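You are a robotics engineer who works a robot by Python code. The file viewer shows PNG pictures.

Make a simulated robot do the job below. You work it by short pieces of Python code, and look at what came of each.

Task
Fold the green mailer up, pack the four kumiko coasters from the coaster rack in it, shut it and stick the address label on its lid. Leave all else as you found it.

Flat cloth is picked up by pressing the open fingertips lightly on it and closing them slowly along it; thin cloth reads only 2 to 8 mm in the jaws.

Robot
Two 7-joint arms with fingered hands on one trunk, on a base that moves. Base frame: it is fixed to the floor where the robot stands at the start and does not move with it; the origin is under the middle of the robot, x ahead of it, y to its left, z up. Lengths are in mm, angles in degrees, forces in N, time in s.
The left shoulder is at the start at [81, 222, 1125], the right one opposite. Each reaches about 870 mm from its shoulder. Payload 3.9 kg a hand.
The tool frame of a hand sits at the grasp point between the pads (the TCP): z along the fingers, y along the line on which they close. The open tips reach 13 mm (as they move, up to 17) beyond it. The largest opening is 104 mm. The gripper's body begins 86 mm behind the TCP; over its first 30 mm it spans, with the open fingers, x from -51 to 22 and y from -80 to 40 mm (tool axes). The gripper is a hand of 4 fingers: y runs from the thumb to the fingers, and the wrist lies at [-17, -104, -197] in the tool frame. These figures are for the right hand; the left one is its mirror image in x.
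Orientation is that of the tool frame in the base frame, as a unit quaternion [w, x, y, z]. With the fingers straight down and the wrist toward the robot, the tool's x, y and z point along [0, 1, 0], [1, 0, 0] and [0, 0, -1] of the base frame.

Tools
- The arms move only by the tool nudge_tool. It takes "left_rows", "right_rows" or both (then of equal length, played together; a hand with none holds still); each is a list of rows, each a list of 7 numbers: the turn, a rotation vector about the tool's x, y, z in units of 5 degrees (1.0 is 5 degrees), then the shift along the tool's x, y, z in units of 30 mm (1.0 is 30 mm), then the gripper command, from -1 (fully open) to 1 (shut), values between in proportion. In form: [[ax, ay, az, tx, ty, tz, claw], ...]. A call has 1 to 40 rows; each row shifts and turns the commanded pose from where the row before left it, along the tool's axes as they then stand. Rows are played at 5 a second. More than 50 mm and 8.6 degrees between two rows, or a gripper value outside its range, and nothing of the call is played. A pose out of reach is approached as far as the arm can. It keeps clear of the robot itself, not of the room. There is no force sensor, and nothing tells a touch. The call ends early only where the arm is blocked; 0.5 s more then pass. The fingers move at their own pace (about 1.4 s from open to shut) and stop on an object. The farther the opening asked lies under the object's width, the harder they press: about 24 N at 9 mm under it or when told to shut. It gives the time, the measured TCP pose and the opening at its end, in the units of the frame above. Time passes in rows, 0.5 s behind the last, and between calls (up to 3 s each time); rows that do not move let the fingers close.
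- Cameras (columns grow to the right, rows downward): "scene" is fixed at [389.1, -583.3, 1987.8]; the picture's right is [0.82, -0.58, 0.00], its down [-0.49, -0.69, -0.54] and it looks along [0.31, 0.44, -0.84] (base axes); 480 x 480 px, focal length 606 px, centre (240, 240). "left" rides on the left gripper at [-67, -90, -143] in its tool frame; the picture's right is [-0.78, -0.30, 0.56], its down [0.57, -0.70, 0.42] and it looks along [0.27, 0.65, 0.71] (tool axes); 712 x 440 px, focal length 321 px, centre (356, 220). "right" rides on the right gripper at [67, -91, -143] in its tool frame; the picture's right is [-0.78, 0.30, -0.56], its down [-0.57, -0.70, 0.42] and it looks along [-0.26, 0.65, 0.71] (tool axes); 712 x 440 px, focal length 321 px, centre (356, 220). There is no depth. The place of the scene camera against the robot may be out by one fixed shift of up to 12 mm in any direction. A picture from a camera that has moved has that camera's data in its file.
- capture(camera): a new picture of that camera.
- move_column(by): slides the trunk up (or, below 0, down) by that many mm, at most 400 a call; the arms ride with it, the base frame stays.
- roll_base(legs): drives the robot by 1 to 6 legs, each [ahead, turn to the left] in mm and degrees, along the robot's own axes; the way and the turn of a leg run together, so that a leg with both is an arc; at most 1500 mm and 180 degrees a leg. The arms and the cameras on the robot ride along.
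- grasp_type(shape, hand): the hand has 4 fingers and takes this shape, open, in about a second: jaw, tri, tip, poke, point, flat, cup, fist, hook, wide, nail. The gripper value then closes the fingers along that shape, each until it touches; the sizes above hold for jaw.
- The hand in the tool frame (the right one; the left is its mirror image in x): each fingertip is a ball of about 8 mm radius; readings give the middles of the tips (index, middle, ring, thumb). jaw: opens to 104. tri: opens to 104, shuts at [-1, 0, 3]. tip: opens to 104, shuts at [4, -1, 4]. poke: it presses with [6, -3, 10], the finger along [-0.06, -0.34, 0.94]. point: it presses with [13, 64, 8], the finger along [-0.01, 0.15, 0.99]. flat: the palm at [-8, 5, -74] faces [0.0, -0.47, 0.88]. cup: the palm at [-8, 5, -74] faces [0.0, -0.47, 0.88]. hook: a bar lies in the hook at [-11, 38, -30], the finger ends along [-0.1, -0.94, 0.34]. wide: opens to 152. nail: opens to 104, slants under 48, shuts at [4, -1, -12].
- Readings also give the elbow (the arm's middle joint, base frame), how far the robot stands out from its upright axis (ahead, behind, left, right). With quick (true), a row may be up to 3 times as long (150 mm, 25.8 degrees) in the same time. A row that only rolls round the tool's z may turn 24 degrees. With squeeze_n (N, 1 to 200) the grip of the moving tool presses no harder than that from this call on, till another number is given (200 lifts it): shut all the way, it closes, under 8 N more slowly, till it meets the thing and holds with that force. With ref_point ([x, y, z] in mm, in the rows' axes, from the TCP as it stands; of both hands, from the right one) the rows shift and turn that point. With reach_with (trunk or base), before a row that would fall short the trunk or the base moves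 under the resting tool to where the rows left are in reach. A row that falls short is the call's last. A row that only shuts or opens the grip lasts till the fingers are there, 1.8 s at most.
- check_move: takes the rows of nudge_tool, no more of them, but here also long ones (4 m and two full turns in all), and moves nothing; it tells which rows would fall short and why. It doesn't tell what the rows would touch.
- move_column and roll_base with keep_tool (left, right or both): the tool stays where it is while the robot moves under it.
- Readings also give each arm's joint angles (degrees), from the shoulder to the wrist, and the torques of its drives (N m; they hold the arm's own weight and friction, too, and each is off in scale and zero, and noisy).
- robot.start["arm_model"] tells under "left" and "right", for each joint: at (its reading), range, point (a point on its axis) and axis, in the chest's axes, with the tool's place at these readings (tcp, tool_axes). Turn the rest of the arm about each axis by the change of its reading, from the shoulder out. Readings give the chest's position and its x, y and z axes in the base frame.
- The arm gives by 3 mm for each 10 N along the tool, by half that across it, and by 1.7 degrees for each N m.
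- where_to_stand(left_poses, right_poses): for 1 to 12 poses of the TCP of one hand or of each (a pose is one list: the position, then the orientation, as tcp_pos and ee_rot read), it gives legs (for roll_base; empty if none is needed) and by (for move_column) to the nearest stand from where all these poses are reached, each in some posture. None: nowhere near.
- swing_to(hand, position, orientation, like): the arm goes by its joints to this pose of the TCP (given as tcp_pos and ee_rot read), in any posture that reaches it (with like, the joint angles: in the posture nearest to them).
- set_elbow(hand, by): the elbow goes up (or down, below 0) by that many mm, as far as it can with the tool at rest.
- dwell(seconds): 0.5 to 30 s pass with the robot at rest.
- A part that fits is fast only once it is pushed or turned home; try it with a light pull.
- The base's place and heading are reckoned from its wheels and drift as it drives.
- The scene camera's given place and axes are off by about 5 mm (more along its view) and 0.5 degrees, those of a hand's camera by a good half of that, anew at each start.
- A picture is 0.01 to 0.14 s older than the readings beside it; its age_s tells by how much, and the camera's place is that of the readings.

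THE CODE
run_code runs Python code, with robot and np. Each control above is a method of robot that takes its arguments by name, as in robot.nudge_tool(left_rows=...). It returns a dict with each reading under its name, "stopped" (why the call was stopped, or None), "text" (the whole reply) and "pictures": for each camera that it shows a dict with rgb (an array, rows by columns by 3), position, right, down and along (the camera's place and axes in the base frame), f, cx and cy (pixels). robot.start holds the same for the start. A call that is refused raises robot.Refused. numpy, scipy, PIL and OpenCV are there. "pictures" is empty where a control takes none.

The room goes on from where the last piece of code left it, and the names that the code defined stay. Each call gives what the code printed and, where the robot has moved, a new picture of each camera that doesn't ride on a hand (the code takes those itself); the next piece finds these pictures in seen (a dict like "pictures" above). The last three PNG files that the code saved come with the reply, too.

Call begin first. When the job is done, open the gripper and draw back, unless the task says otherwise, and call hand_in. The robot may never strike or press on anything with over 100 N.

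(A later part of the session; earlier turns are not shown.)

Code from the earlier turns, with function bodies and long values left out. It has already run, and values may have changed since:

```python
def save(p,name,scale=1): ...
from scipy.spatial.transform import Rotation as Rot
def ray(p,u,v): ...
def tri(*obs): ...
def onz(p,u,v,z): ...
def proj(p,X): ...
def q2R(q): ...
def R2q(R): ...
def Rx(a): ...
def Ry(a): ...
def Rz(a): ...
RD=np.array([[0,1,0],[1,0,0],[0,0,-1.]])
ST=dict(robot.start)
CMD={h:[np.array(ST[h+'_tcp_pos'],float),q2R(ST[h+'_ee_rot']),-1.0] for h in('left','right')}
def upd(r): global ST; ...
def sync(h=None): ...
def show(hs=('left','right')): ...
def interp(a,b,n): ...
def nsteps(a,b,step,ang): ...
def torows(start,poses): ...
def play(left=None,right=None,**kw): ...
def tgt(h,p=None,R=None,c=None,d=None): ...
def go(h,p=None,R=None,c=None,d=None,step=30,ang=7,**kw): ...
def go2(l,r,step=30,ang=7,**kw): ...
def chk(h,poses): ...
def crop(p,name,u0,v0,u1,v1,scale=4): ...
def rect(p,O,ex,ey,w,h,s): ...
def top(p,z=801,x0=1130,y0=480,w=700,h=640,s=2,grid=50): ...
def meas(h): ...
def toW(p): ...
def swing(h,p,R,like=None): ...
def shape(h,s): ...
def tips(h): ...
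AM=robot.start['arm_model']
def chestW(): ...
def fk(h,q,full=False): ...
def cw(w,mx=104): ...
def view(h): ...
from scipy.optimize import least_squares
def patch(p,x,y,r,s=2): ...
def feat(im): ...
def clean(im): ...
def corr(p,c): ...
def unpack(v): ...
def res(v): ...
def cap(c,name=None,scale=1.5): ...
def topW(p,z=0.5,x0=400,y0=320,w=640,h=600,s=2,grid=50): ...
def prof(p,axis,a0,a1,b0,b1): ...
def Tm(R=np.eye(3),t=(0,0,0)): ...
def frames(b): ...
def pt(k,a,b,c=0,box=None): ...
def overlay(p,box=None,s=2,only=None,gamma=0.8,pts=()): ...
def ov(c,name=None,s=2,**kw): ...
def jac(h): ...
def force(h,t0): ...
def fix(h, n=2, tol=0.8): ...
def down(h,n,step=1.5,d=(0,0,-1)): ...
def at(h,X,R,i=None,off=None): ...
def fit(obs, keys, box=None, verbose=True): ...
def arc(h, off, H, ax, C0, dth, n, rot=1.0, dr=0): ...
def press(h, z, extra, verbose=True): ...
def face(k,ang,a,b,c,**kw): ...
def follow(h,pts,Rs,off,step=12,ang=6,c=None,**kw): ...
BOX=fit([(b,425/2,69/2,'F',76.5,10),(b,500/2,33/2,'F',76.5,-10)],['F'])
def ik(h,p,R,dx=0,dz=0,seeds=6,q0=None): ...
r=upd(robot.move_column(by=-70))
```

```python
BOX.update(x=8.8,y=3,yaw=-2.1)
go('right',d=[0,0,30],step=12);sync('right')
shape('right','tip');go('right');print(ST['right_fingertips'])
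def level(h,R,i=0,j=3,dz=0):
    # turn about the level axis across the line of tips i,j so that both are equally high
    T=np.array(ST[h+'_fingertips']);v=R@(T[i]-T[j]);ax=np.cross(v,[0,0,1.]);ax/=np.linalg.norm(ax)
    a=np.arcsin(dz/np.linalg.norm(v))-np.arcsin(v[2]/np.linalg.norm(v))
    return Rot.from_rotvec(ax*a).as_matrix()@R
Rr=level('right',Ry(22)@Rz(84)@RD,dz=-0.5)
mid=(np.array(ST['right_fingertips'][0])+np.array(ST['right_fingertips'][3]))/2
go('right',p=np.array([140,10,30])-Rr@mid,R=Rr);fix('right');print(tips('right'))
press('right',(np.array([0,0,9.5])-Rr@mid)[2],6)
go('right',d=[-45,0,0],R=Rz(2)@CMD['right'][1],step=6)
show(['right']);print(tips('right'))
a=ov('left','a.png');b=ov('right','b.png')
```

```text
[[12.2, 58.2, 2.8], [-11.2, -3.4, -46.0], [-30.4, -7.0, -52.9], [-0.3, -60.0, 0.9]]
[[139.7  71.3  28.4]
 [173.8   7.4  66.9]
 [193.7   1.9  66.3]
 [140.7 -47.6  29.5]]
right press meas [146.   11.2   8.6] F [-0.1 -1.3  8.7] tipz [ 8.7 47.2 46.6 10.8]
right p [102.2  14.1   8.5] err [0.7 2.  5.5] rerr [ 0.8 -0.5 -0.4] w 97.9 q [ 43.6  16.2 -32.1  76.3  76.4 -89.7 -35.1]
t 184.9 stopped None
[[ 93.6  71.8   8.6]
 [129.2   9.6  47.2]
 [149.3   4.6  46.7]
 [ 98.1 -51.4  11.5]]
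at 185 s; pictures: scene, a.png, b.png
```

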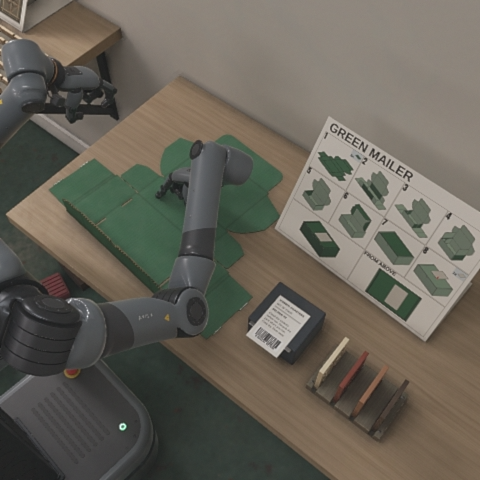

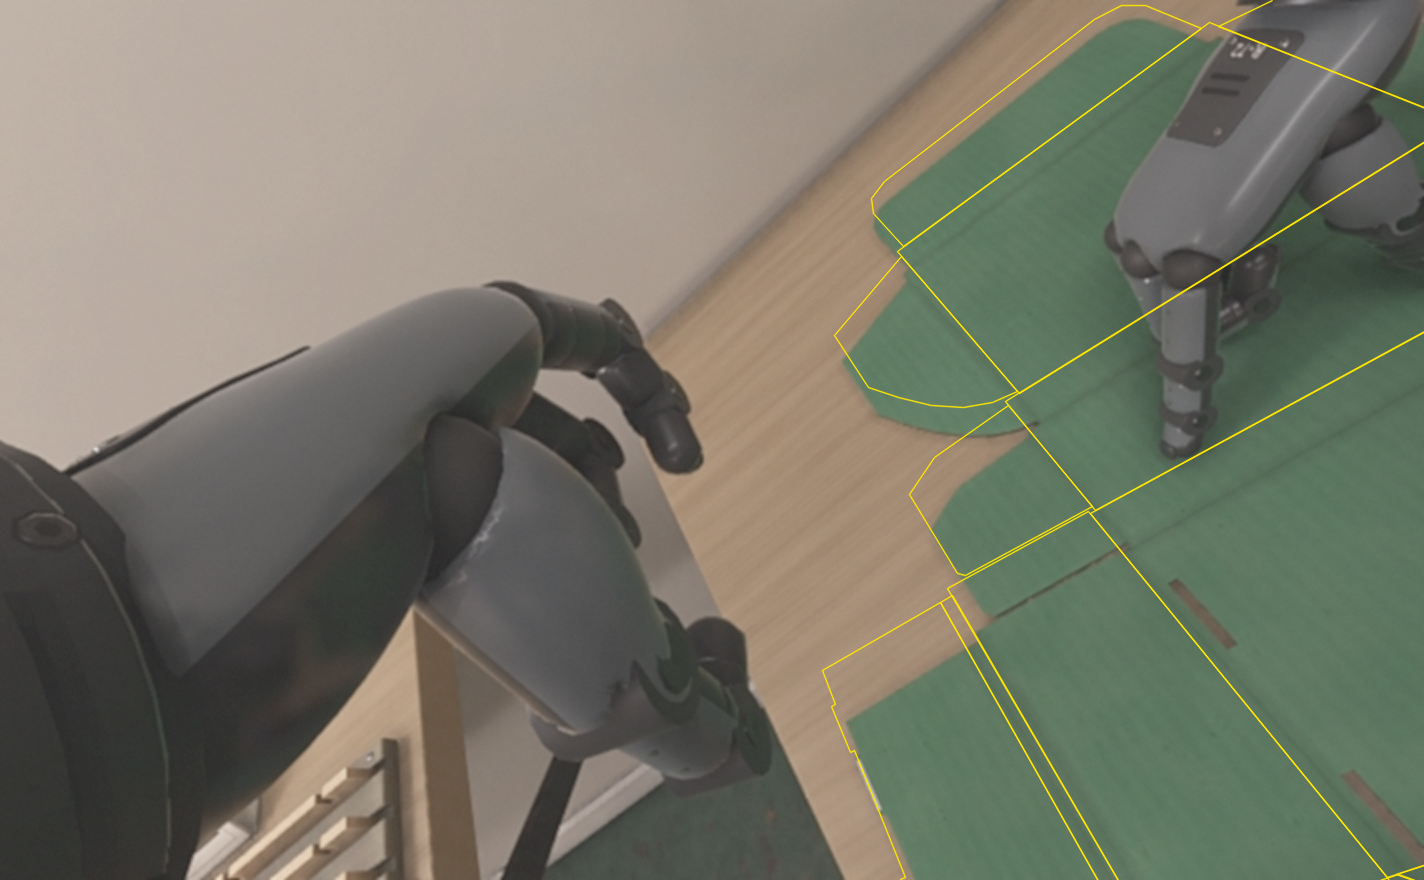

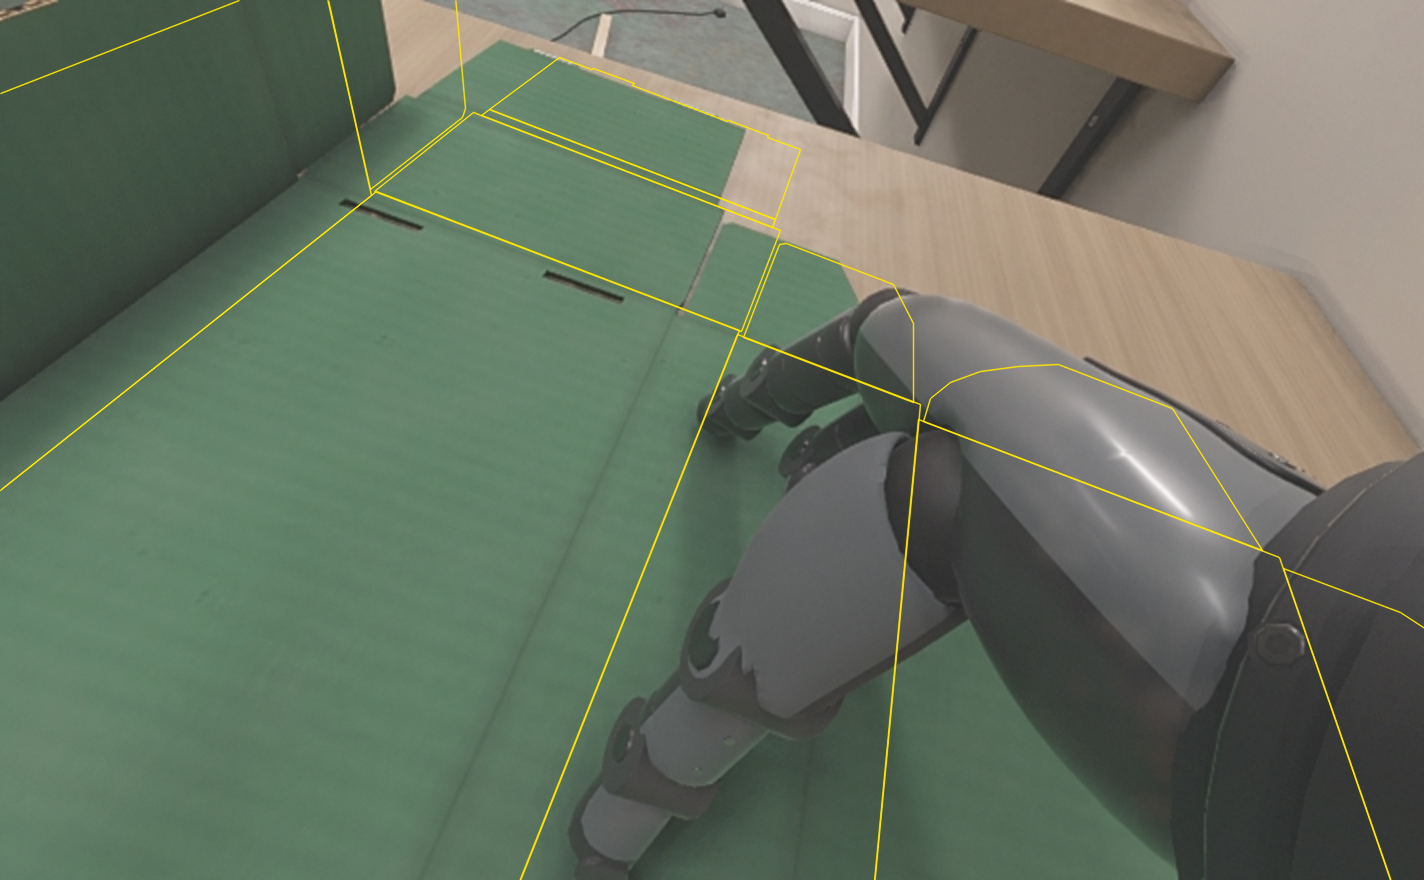

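```python
go('right',d=[0,0,25],step=12);sync('right')
Rr=level('right',Ry(33)@Rz(84)@RD,dz=-1.5)
go('right',p=np.array([115,12,30])-Rr@mid,R=Rr);fix('right');print(tips('right'))
press('right',(np.array([0,0,9.5])-Rr@mid)[2],6)
go('right',d=[-26,0,0],step=6)
show(['right']);print(tips('right'))
BOX.update(x=-38,y=1,yaw=-1)
a=ov('left','a.png');b=ov('right','b.png')
```

```text
[[112.6  67.6  29.7]
 [154.    6.7  61.9]
 [173.4   1.2  57.4]
 [114.3 -48.5  31.7]]
right press meas [121.5  11.8   6.4] F [-0.  -5.9 13.6] tipz [ 8.2 38.9 34.3  8.9]
right p [95.3 14.6  5.6] err [1.5 3.3 3.8] rerr [ 0.9 -0.2 -0.3] w 97.7 q [ 48.4  13.8 -31.8  64.4  83.2 -93.7 -33.2]
t 190.9 stopped None
[[ 89.7  73.4   7.8]
 [129.3   9.4  38.2]
 [148.8   3.8  33.7]
 [ 91.3 -50.6  10.1]]
at 191 s; pictures: scene, a.png, b.png
```

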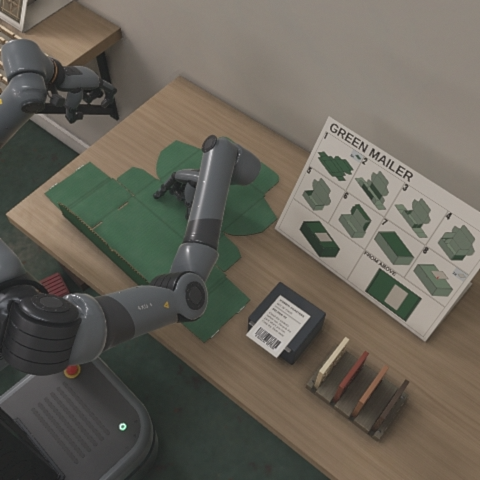

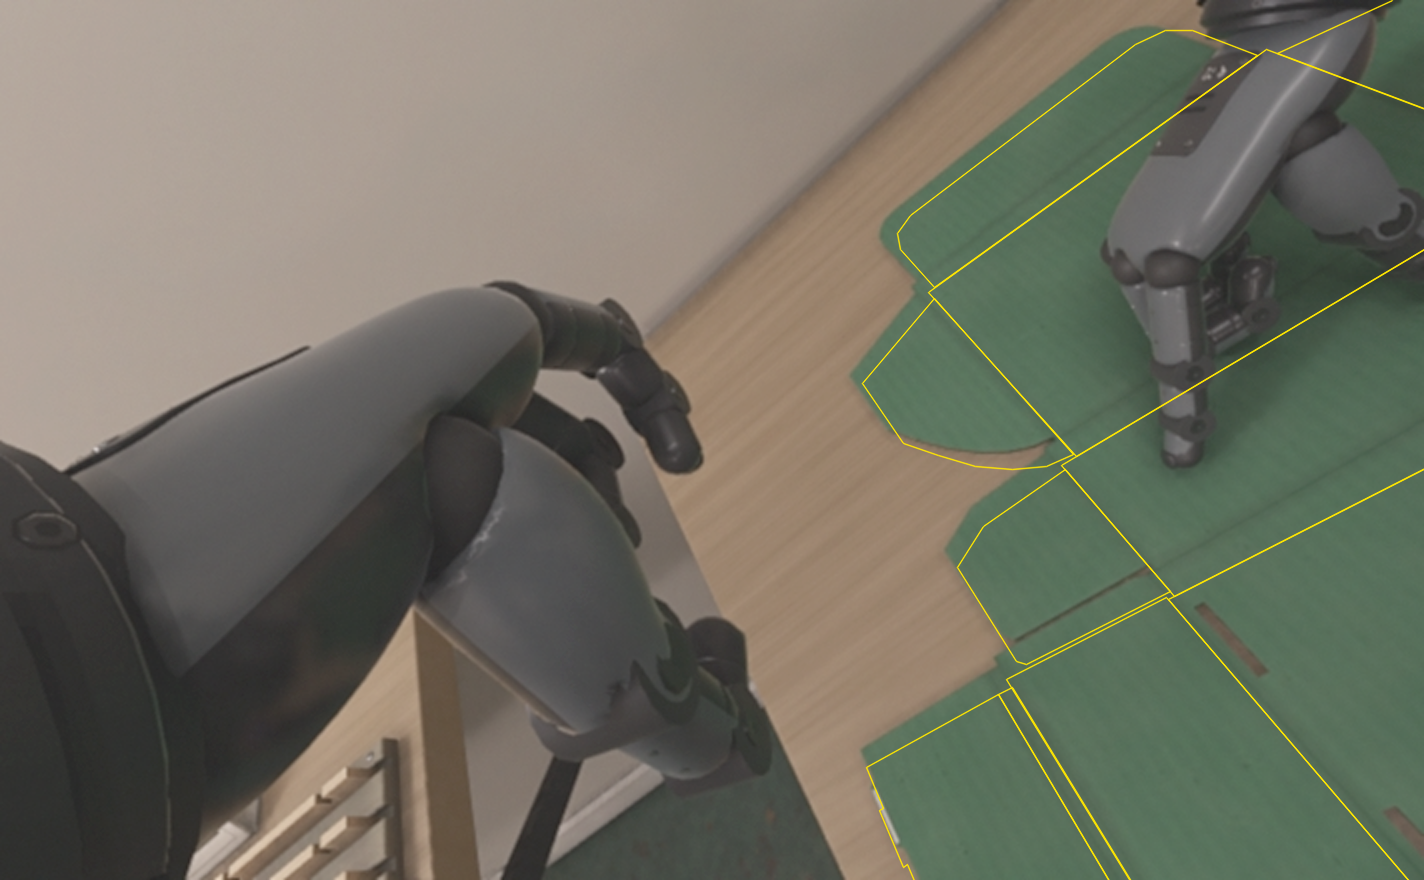

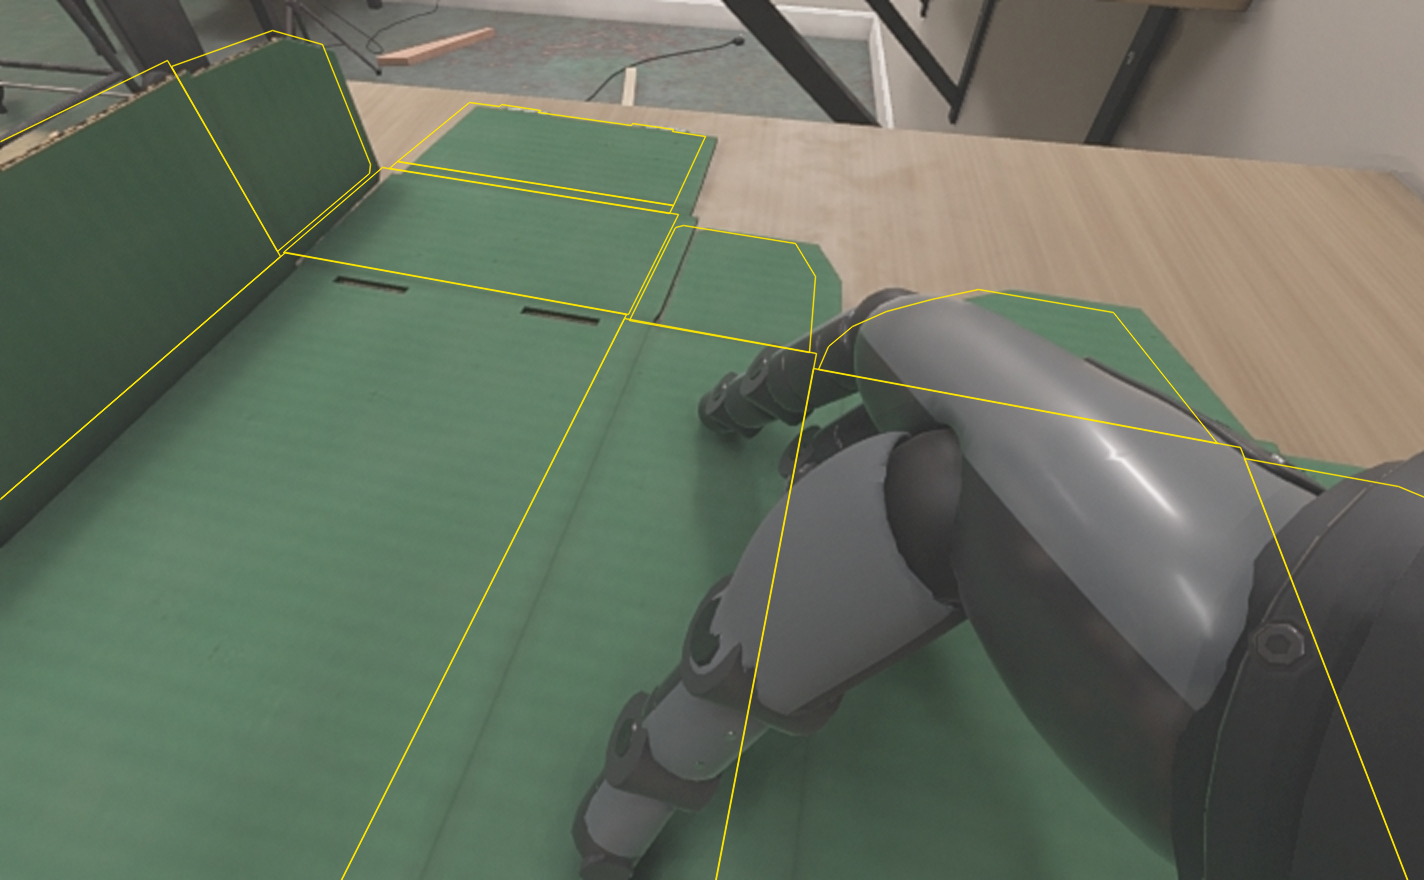

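```python
BOX=fit([(a,1231/2,639/2,'floor',40.5,114),(a,861/2,749/2,'Il',74.8,-71),(a,849/2,375/2,'Wl',67.5,-118.5),(b,371/2,284/2,'floor',-40.5,114),(b,560/2,316/2,'floor',40.5,114),(b,716/2,138/2,'Il',74.8,-71)],['x','y','yaw'])
print(pt('T',69.5,60),pt('L',0,60))
go('right',d=[0,0,25],step=12);sync('right')
Rr=level('right',Ry(0)@Rz(84)@RD,dz=-0.5)
go('right',p=np.array([105,5,30])-Rr@mid,R=Rr);fix('right')
press('right',(np.array([0,0,10.5])-Rr@mid)[2],18)
Rl=Ry(12)@RD;IX=np.array([-9.8,29.3,-11.5])
chk('left',[[at('left',[200,130,150],Rl,off=IX),Rl],[at('left',[358,50,80],Rl,off=IX),Rl],[at('left',[358,50,8],Rl,off=IX),Rl],[at('left',[275,50,80],Rl,off=IX),Rl]])
```

```text
{'x': -23.3, 'y': -1.9, 'yaw': 0.5} res [ 0.6  0.9 -0.   0.9  0.9  1.   1.   0.9  0.6  0.5  1.2  0.4]
[349.2  61.4  -0.5] [130.   59.4  -0.5]
right press meas [111.3   7.8   9.5] F [ 5.   4.4 19.3] tipz [ 8.3 55.5 62.5  9. ]
every row is in reach
left fingertips at the last pose, as now bent (base frame): [[927.0, 255.0, 883.0], [899.0, 272.0, 923.0], [893.0, 290.0, 932.0], [867.0, 253.0, 897.0]]
at 196 s; pictures: scene
```

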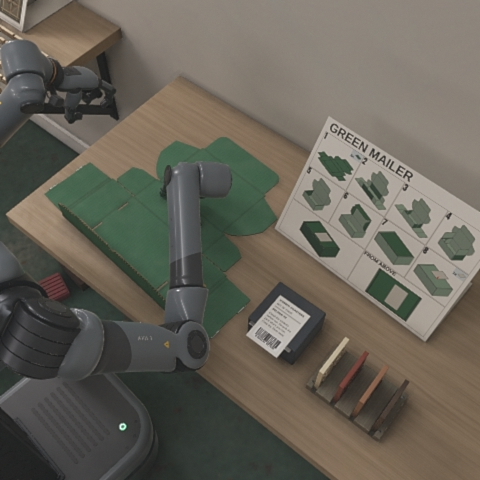

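```python
sync('left')
follow('left',[[270,190,150],[361,50,70],[361,50,26]],Rl,IX,step=25)
fix('left');show();print(tips('left'))
a=ov('left','a.png')
```

```text
left p [330.4  59.4  21.6] err [ 0.4 -0.4  0.8] rerr [-0.2 -0.1  0.1] w 45.5 q [ 72.1   2.8 -36.4  21.3  33.8 -61.3  29.6]
right p [111.9   5.7   9.8] err [ 1.5  0.8 15.4] rerr [-1.3 -0.4 -0. ] w 101.9 q [ 34.6  23.4 -36.2  96.7  62.2 -76.6 -35. ]
t 200.9 stopped None
[[362.1  49.6  27.1]
 [336.7  69.9  67.7]
 [334.3  89.7  75.4]
 [302.2  58.7  40.7]]
at 201 s; pictures: scene, a.png
```

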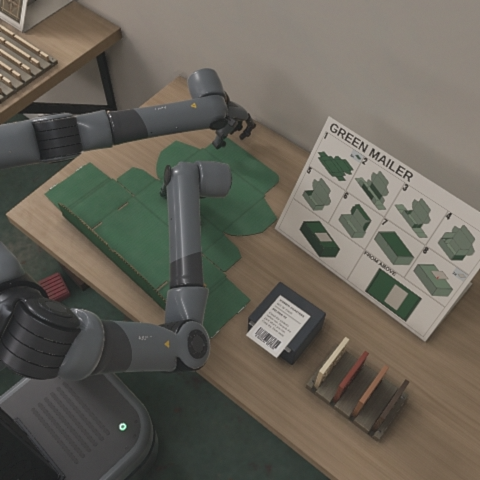

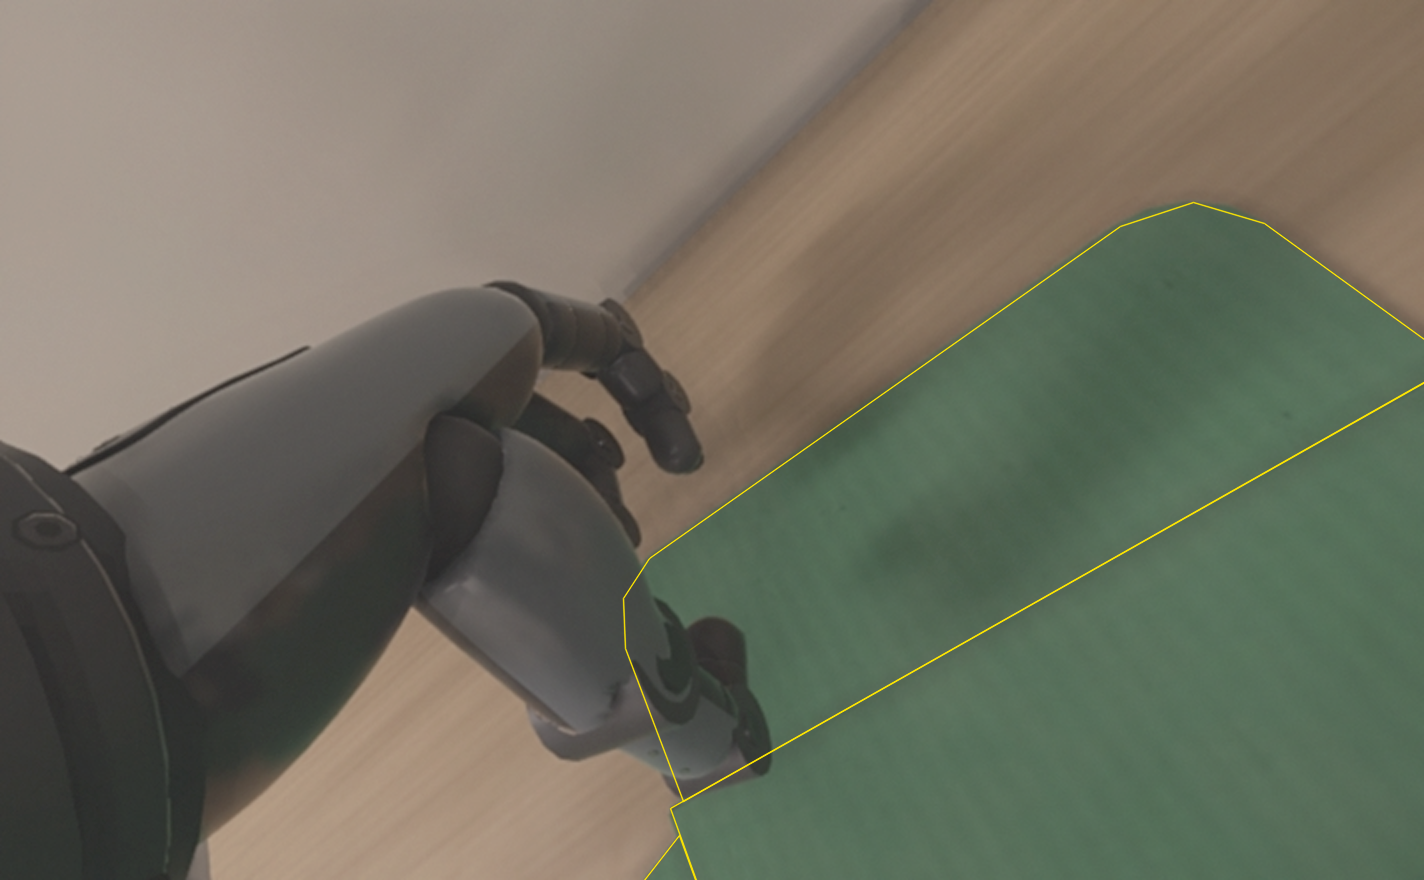

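```python
Rl=Ry(6)@RD
sync('left');go('left',p=at('left',[359,50,16],Rl,off=IX),R=Rl);fix('left');sync('left')
tq0=np.array(ST['left_joint torques'])
for z in(11,9,7,5,3.5):
    go('left',p=at('left',[359,50,z],Rl,off=IX));print(z,tips('left')[[0,3]].ravel(),force('left',tq0))
for x in(356,353,350.5):
    go('left',p=at('left',[x,50,4],Rl,off=IX));print(x,tips('left')[[0,3]].ravel(),force('left',tq0))
a=ov('left','a.png')
```

```text
11 [360.1  49.3  12.7 299.2  58.4  20.3] [-0.2  0.6  0.2]
9 [359.1  49.   10.7 298.2  58.1  18.3] [ 0.2  0.3 -0. ]
7 [359.3  51.    8.6 298.3  60.1  16.2] [0.2 0.4 0.1]
5 [360.   50.6   7.6 299.   59.7  15. ] [ 0.3 -0.2  1.3]
3.5 [360.3  50.6   7.6 299.2  59.8  14.6] [ 0.1 -0.2  3.6]
356 [356.6  50.2   7.1 294.7  59.7  14.8] [ 1.6 -0.4  3.4]
353 [355.6  50.8   7.5 292.4  60.   16. ] [2.7 0.3 4.9]
350.5 [354.9  50.8   7.8 291.7  60.   16.3] [ 5.2 -0.2  4.7]
at 209 s; pictures: scene, a.png
```

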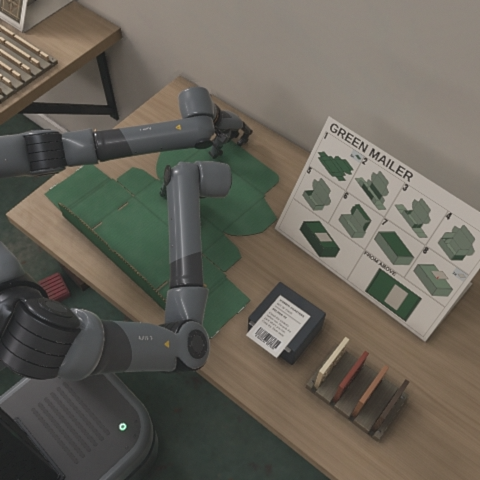

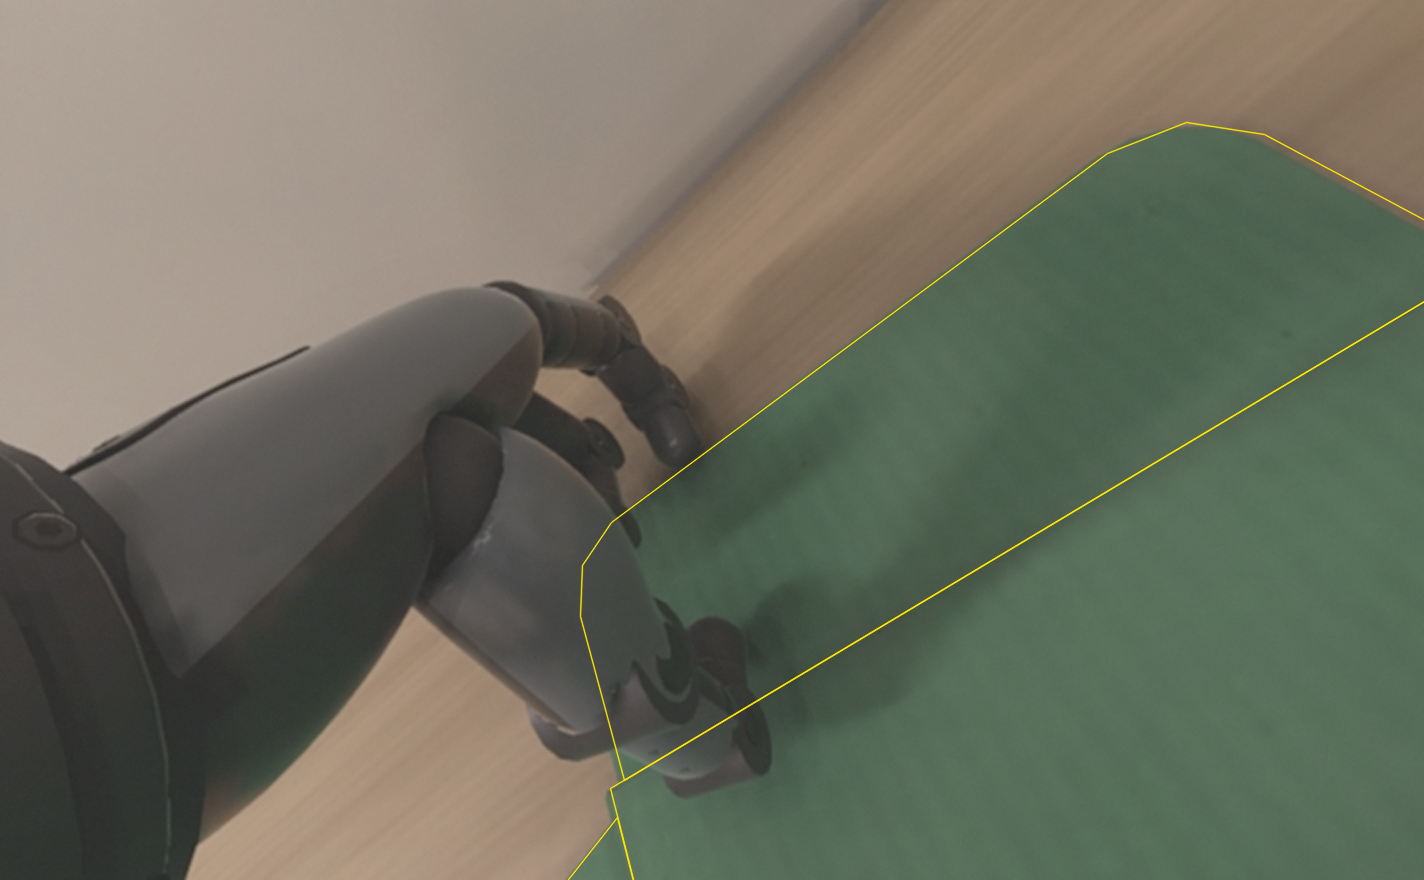

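```python
go('left',p=at('left',[349,50,5],Rl,off=IX))
offI=IX+Rl.T@np.array([-5.5,0,-6])
axT=-frames(BOX)['floor'][:3,1];H=pt('T',0,50);H[2]=0
print(CMD['left'][0]+Rl@offI,H)
play(left=arc('left',offI,H,axT,None,26,8,rot=0.1,dr=0.5));print(tips('left')[0],CMD['left'][0]+CMD['left'][1]@IX,force('left',tq0))
BOX['T']=24;a=ov('left','a.png')
```

```text
[343.5  50.   -1. ] [279.8  50.7   0. ]
[350.2  53.7  35.2] [343.2  50.   33.4] [15.   1.2 -0.3]
at 211 s; pictures: scene, a.png
```

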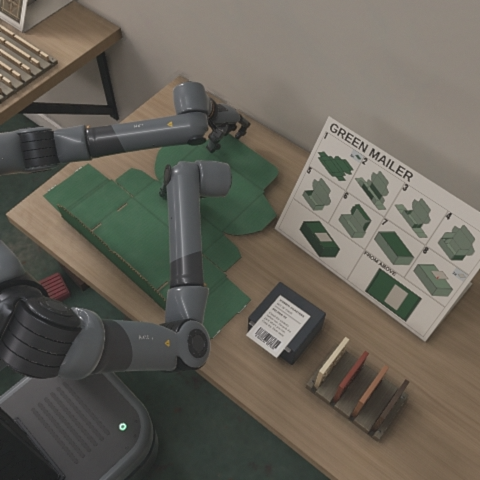

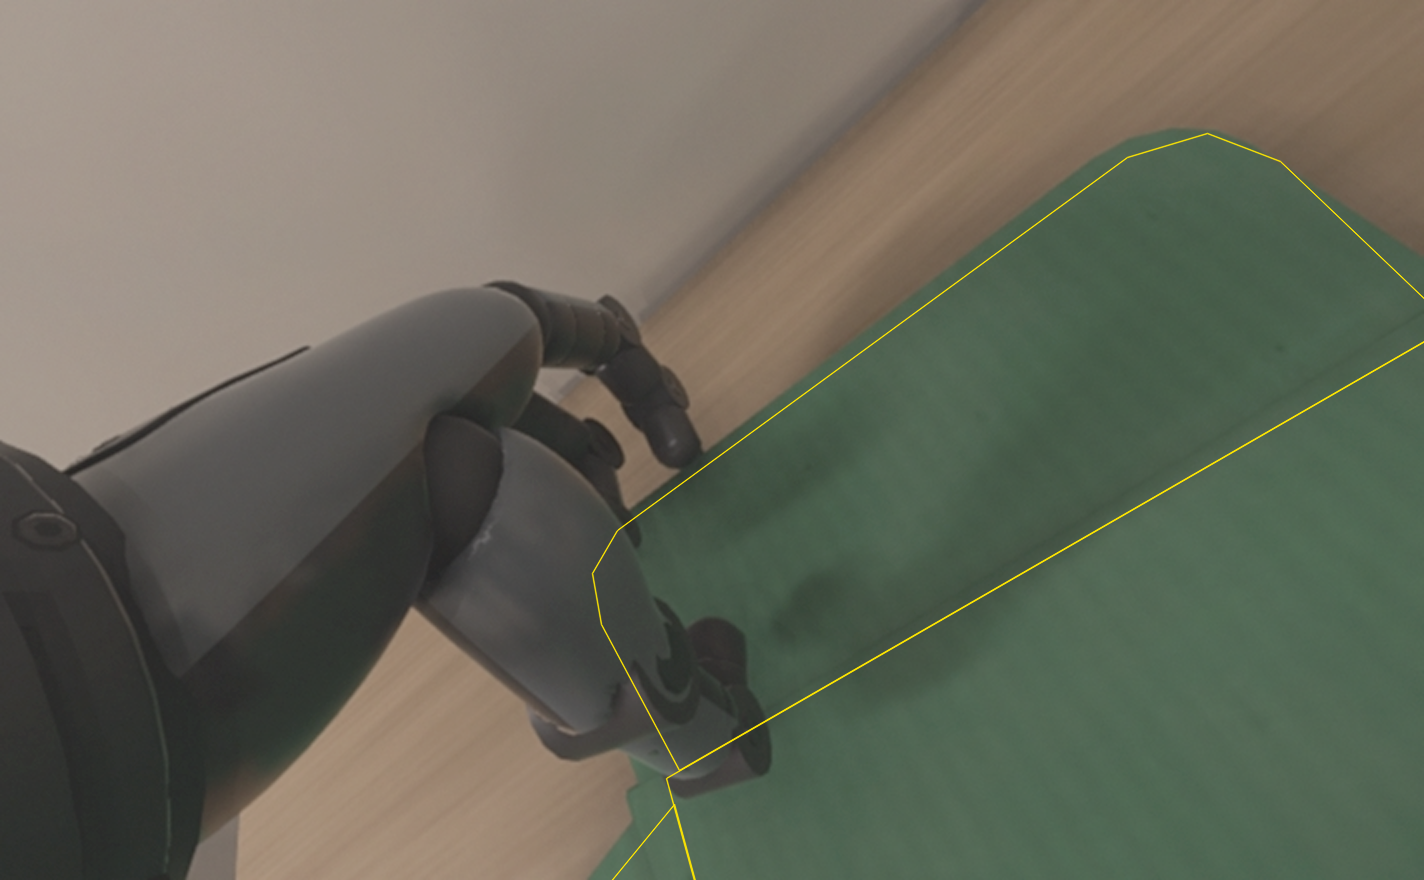

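```python
B2=fit([(a,628/2,793/2,'L',149.7,109.7,1),(a,1172/2,128/2,'T',63,-99,1),(a,697/2,455/2,'T',69.5,50,1)],['L','T'])
B2=fit([(a,628/2,793/2,'L',149.7,109.7,1),(a,1172/2,128/2,'T',63,-99,1),(a,697/2,455/2,'T',69.5,50,1)],['L','T','x','y'])
b=ov('right','b.png',box=B2);show()
```

```text
{'L': 6.9, 'T': -1.3} res [-0.8 -4.8 11.1 -0.5  2.1  2.7]
{'L': 5.9, 'T': 3.1, 'x': -22.3, 'y': 0.9} res [-1.9 -5.3  3.9  1.7 -3.   3.7]
left p [317.7  63.6  26.2] err [4.4 3.8 2.4] rerr [-0.2 -0.4  0.4] w 46.7 q [ 54.4  12.  -37.3  55.3  20.3 -66.6  40.9]
right p [111.9   6.4  10.2] err [ 1.5  1.6 15.8] rerr [-1.3 -0.1  0.5] w 104.0 q [ 34.5  23.3 -36.3  96.8  62.4 -76.7 -35.1]
t 211.4 stopped None
at 211 s; pictures: b.png
```

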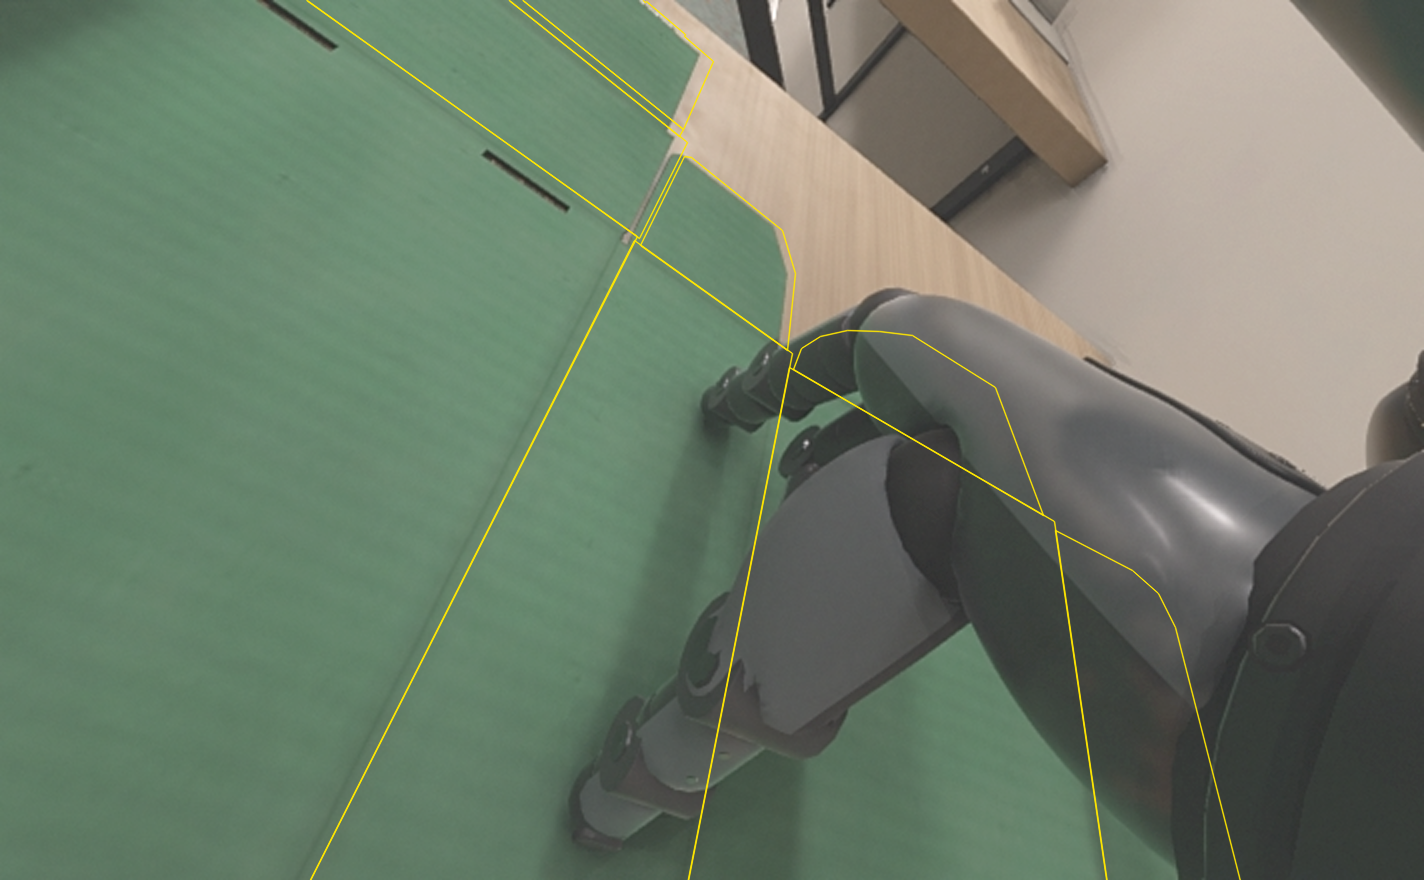

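```python
BOX['T']=0
follow('left',[[351,50,18],[353,50,9],[362,50,9],[362,70,40]],Rl,IX,step=5)
go('right',d=[0,0,45],step=15);sync('right')
Rr=level('right',Ry(-18)@Rz(84)@RD,dz=-0.5)
P=np.array([232,-38,35])-Rr@mid
chk('right',[[P,Rr],[P-[0,0,30],Rr]])
```

```text
every row is in reach
right fingertips at the last pose, as now bent (base frame): [[894.0, 220.0, 805.0], [906.0, 159.0, 857.0], [922.0, 155.0, 870.0], [914.0, 105.0, 806.0]]
at 216 s; pictures: scene
```

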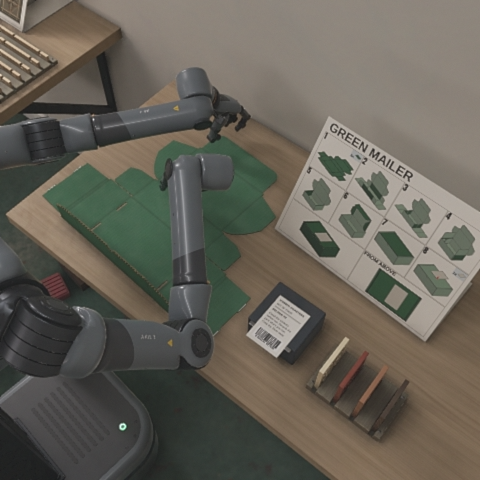

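```python
Rr=level('right',Ry(-18)@Rz(84)@RD,dz=-1.5)
go('right',p=P,R=Rr,step=20);fix('right')
press('right',(np.array([0,0,10])-Rr@mid)[2],18)
a=ov('left','a.png')
```

```text
right press meas [235.5 -36.8  11. ] F [ 9.4  0.2 18.1] tipz [ 6.5 58.  70.4  9.3]
at 224 s; pictures: scene, a.png
```

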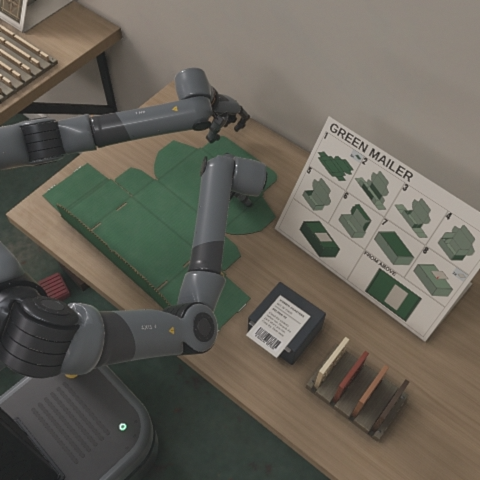

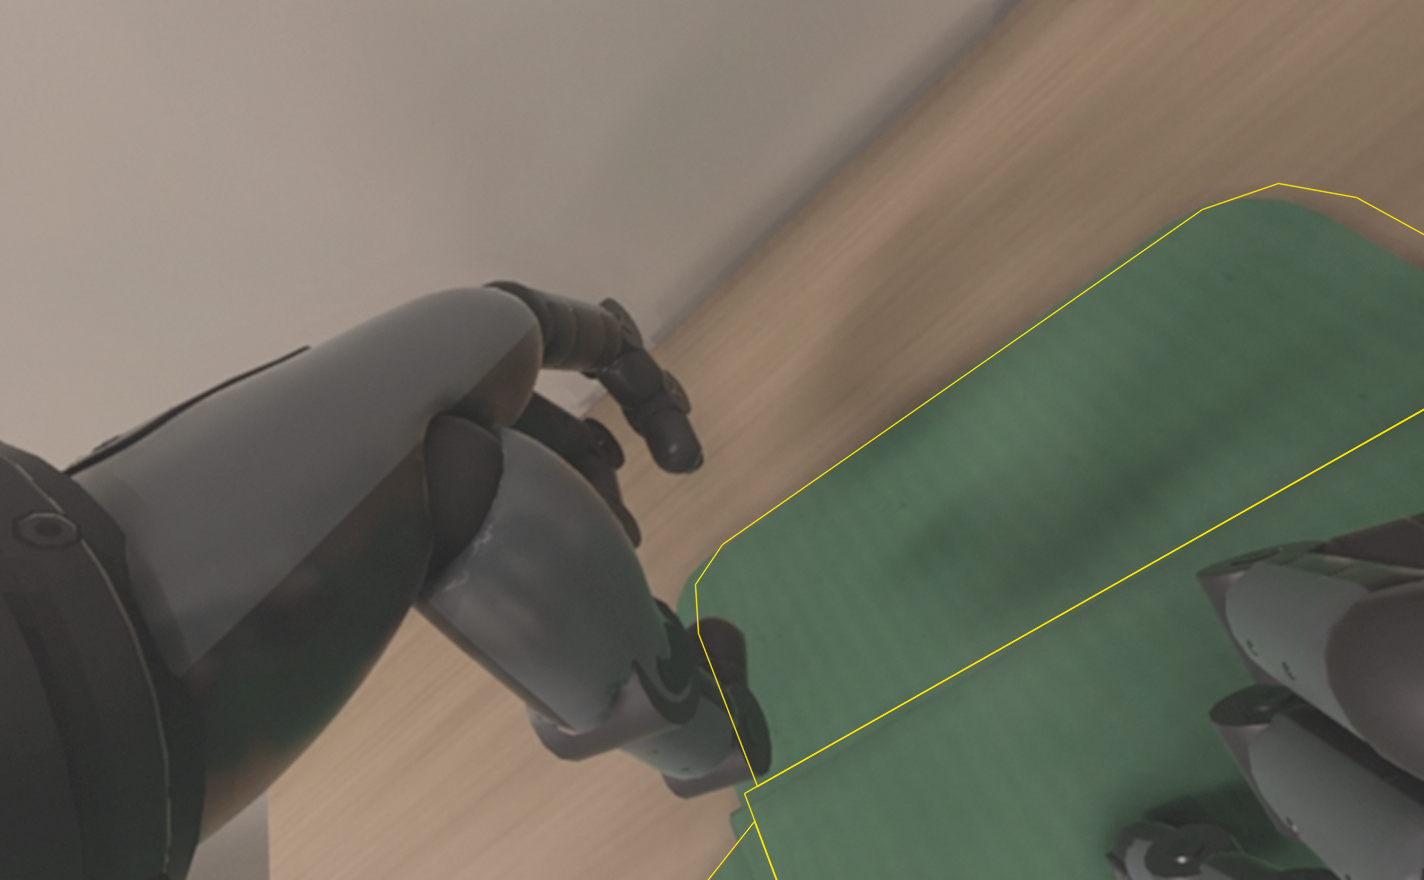

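```python
BOX=fit([(a,730/2,813/2,'L',149.7,109.7,1),(a,1255/2,198/2,'T',63,-99,1)],['x','y','yaw'],dict(BOX,yaw=1.5));BOX.update(x=-23.8,y=-2,yaw=1.4)
print(pt('T',69.5,48),pt('T',0,48))
sync('left');go('left',p=at('left',[358,55,14],Rl,off=IX),R=Rl,step=12);fix('left');sync('left')
tq0=np.array(ST['left_joint torques'])
follow('left',[[358,55,4.5],[352,55,4.5],[348.5,55,5]],Rl,IX,step=2.5);print(tips('left')[0],force('left',tq0))
axT=-frames(BOX)['floor'][:3,1];H=pt('T',0,48);H[2]=0
play(left=arc('left',offI,H,axT,None,30,8,rot=0.05,dr=1));print(tips('left')[0],CMD['left'][0]+CMD['left'][1]@IX,force('left',tq0))
BOX['T']=28;a=ov('left','a.png')
```

```text
{'x': -24.6, 'y': 0.3, 'yaw': 1.2} res [ 0.1 -0.1 -0.   0.1]
[347.9  55.1  -0.5] [278.4  53.4  -0.5]
[352.7  54.2   7.3] [4.9 0.5 4. ]
[344.1  56.9  36.5] [341.1  54.8  38.1] [11.3  0.6  0.3]
at 231 s; pictures: scene, a.png
```

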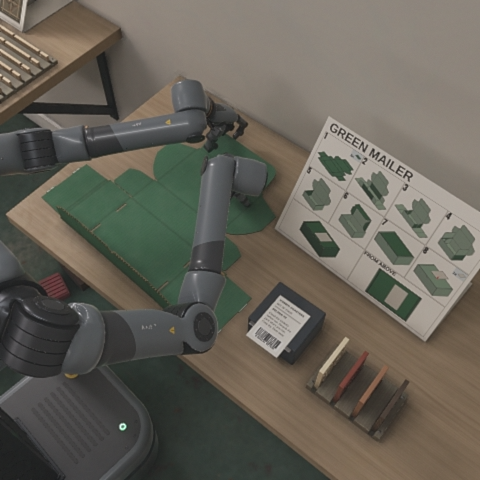

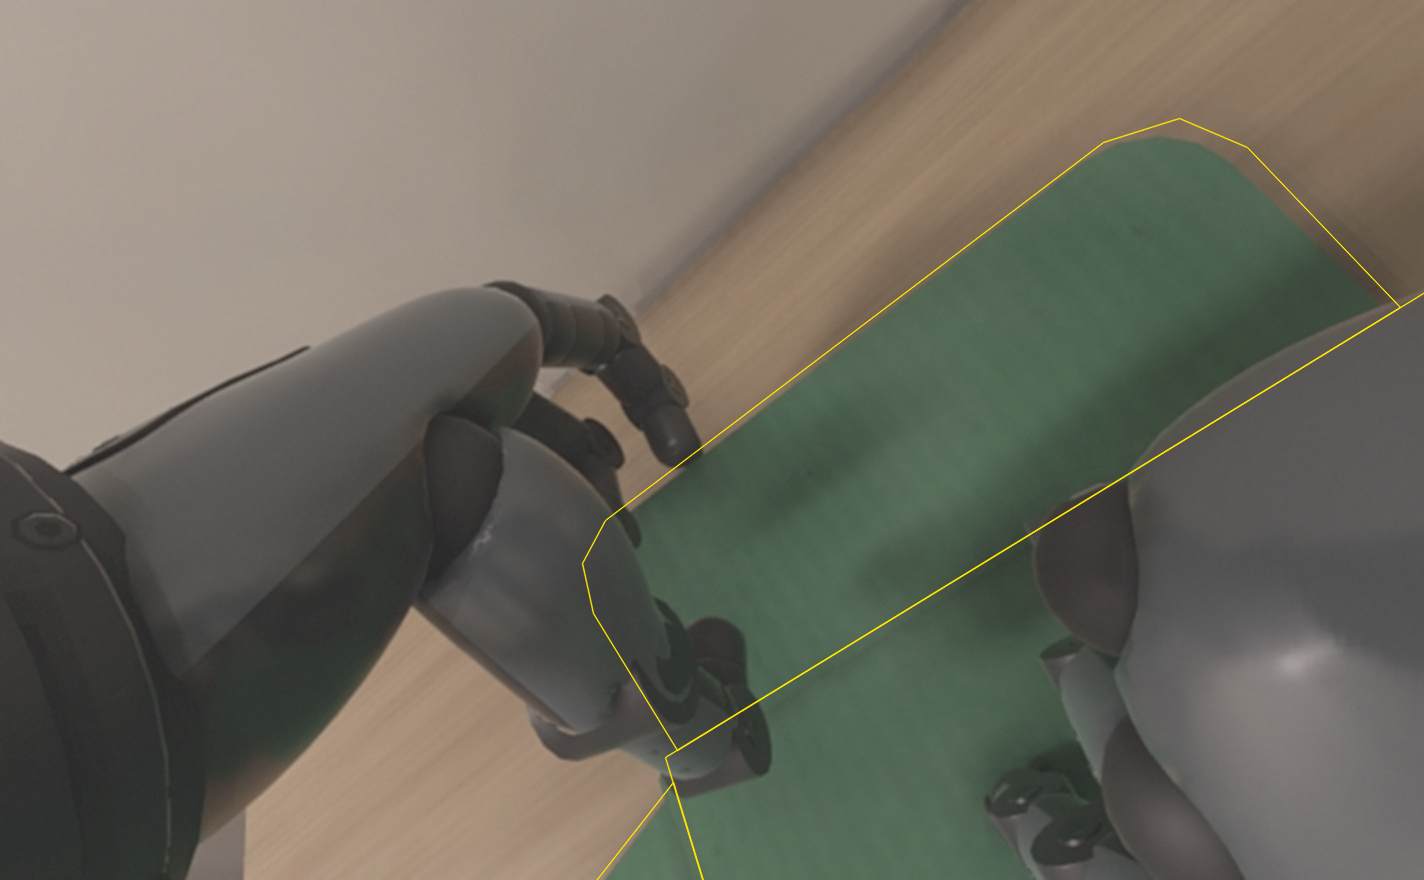

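```python
H[0]-=2
play(left=arc('left',offI,H,axT,None,58,14,rot=0.05,dr=0.5));print(tips('left')[0],CMD['left'][0]+CMD['left'][1]@IX,force('left',tq0))
BOX['T']=86;a=ov('left','a.png')
go('left',d=[6,0,18],step=6);go('left',d=[35,15,25])
BOX['T']=52;b=ov('left','b.png')
```

```text
[285.   54.7  76.6] [285.9  53.5  74.1] [4.6 0.6 4.3]
at 240 s; pictures: scene, a.png, b.png
```

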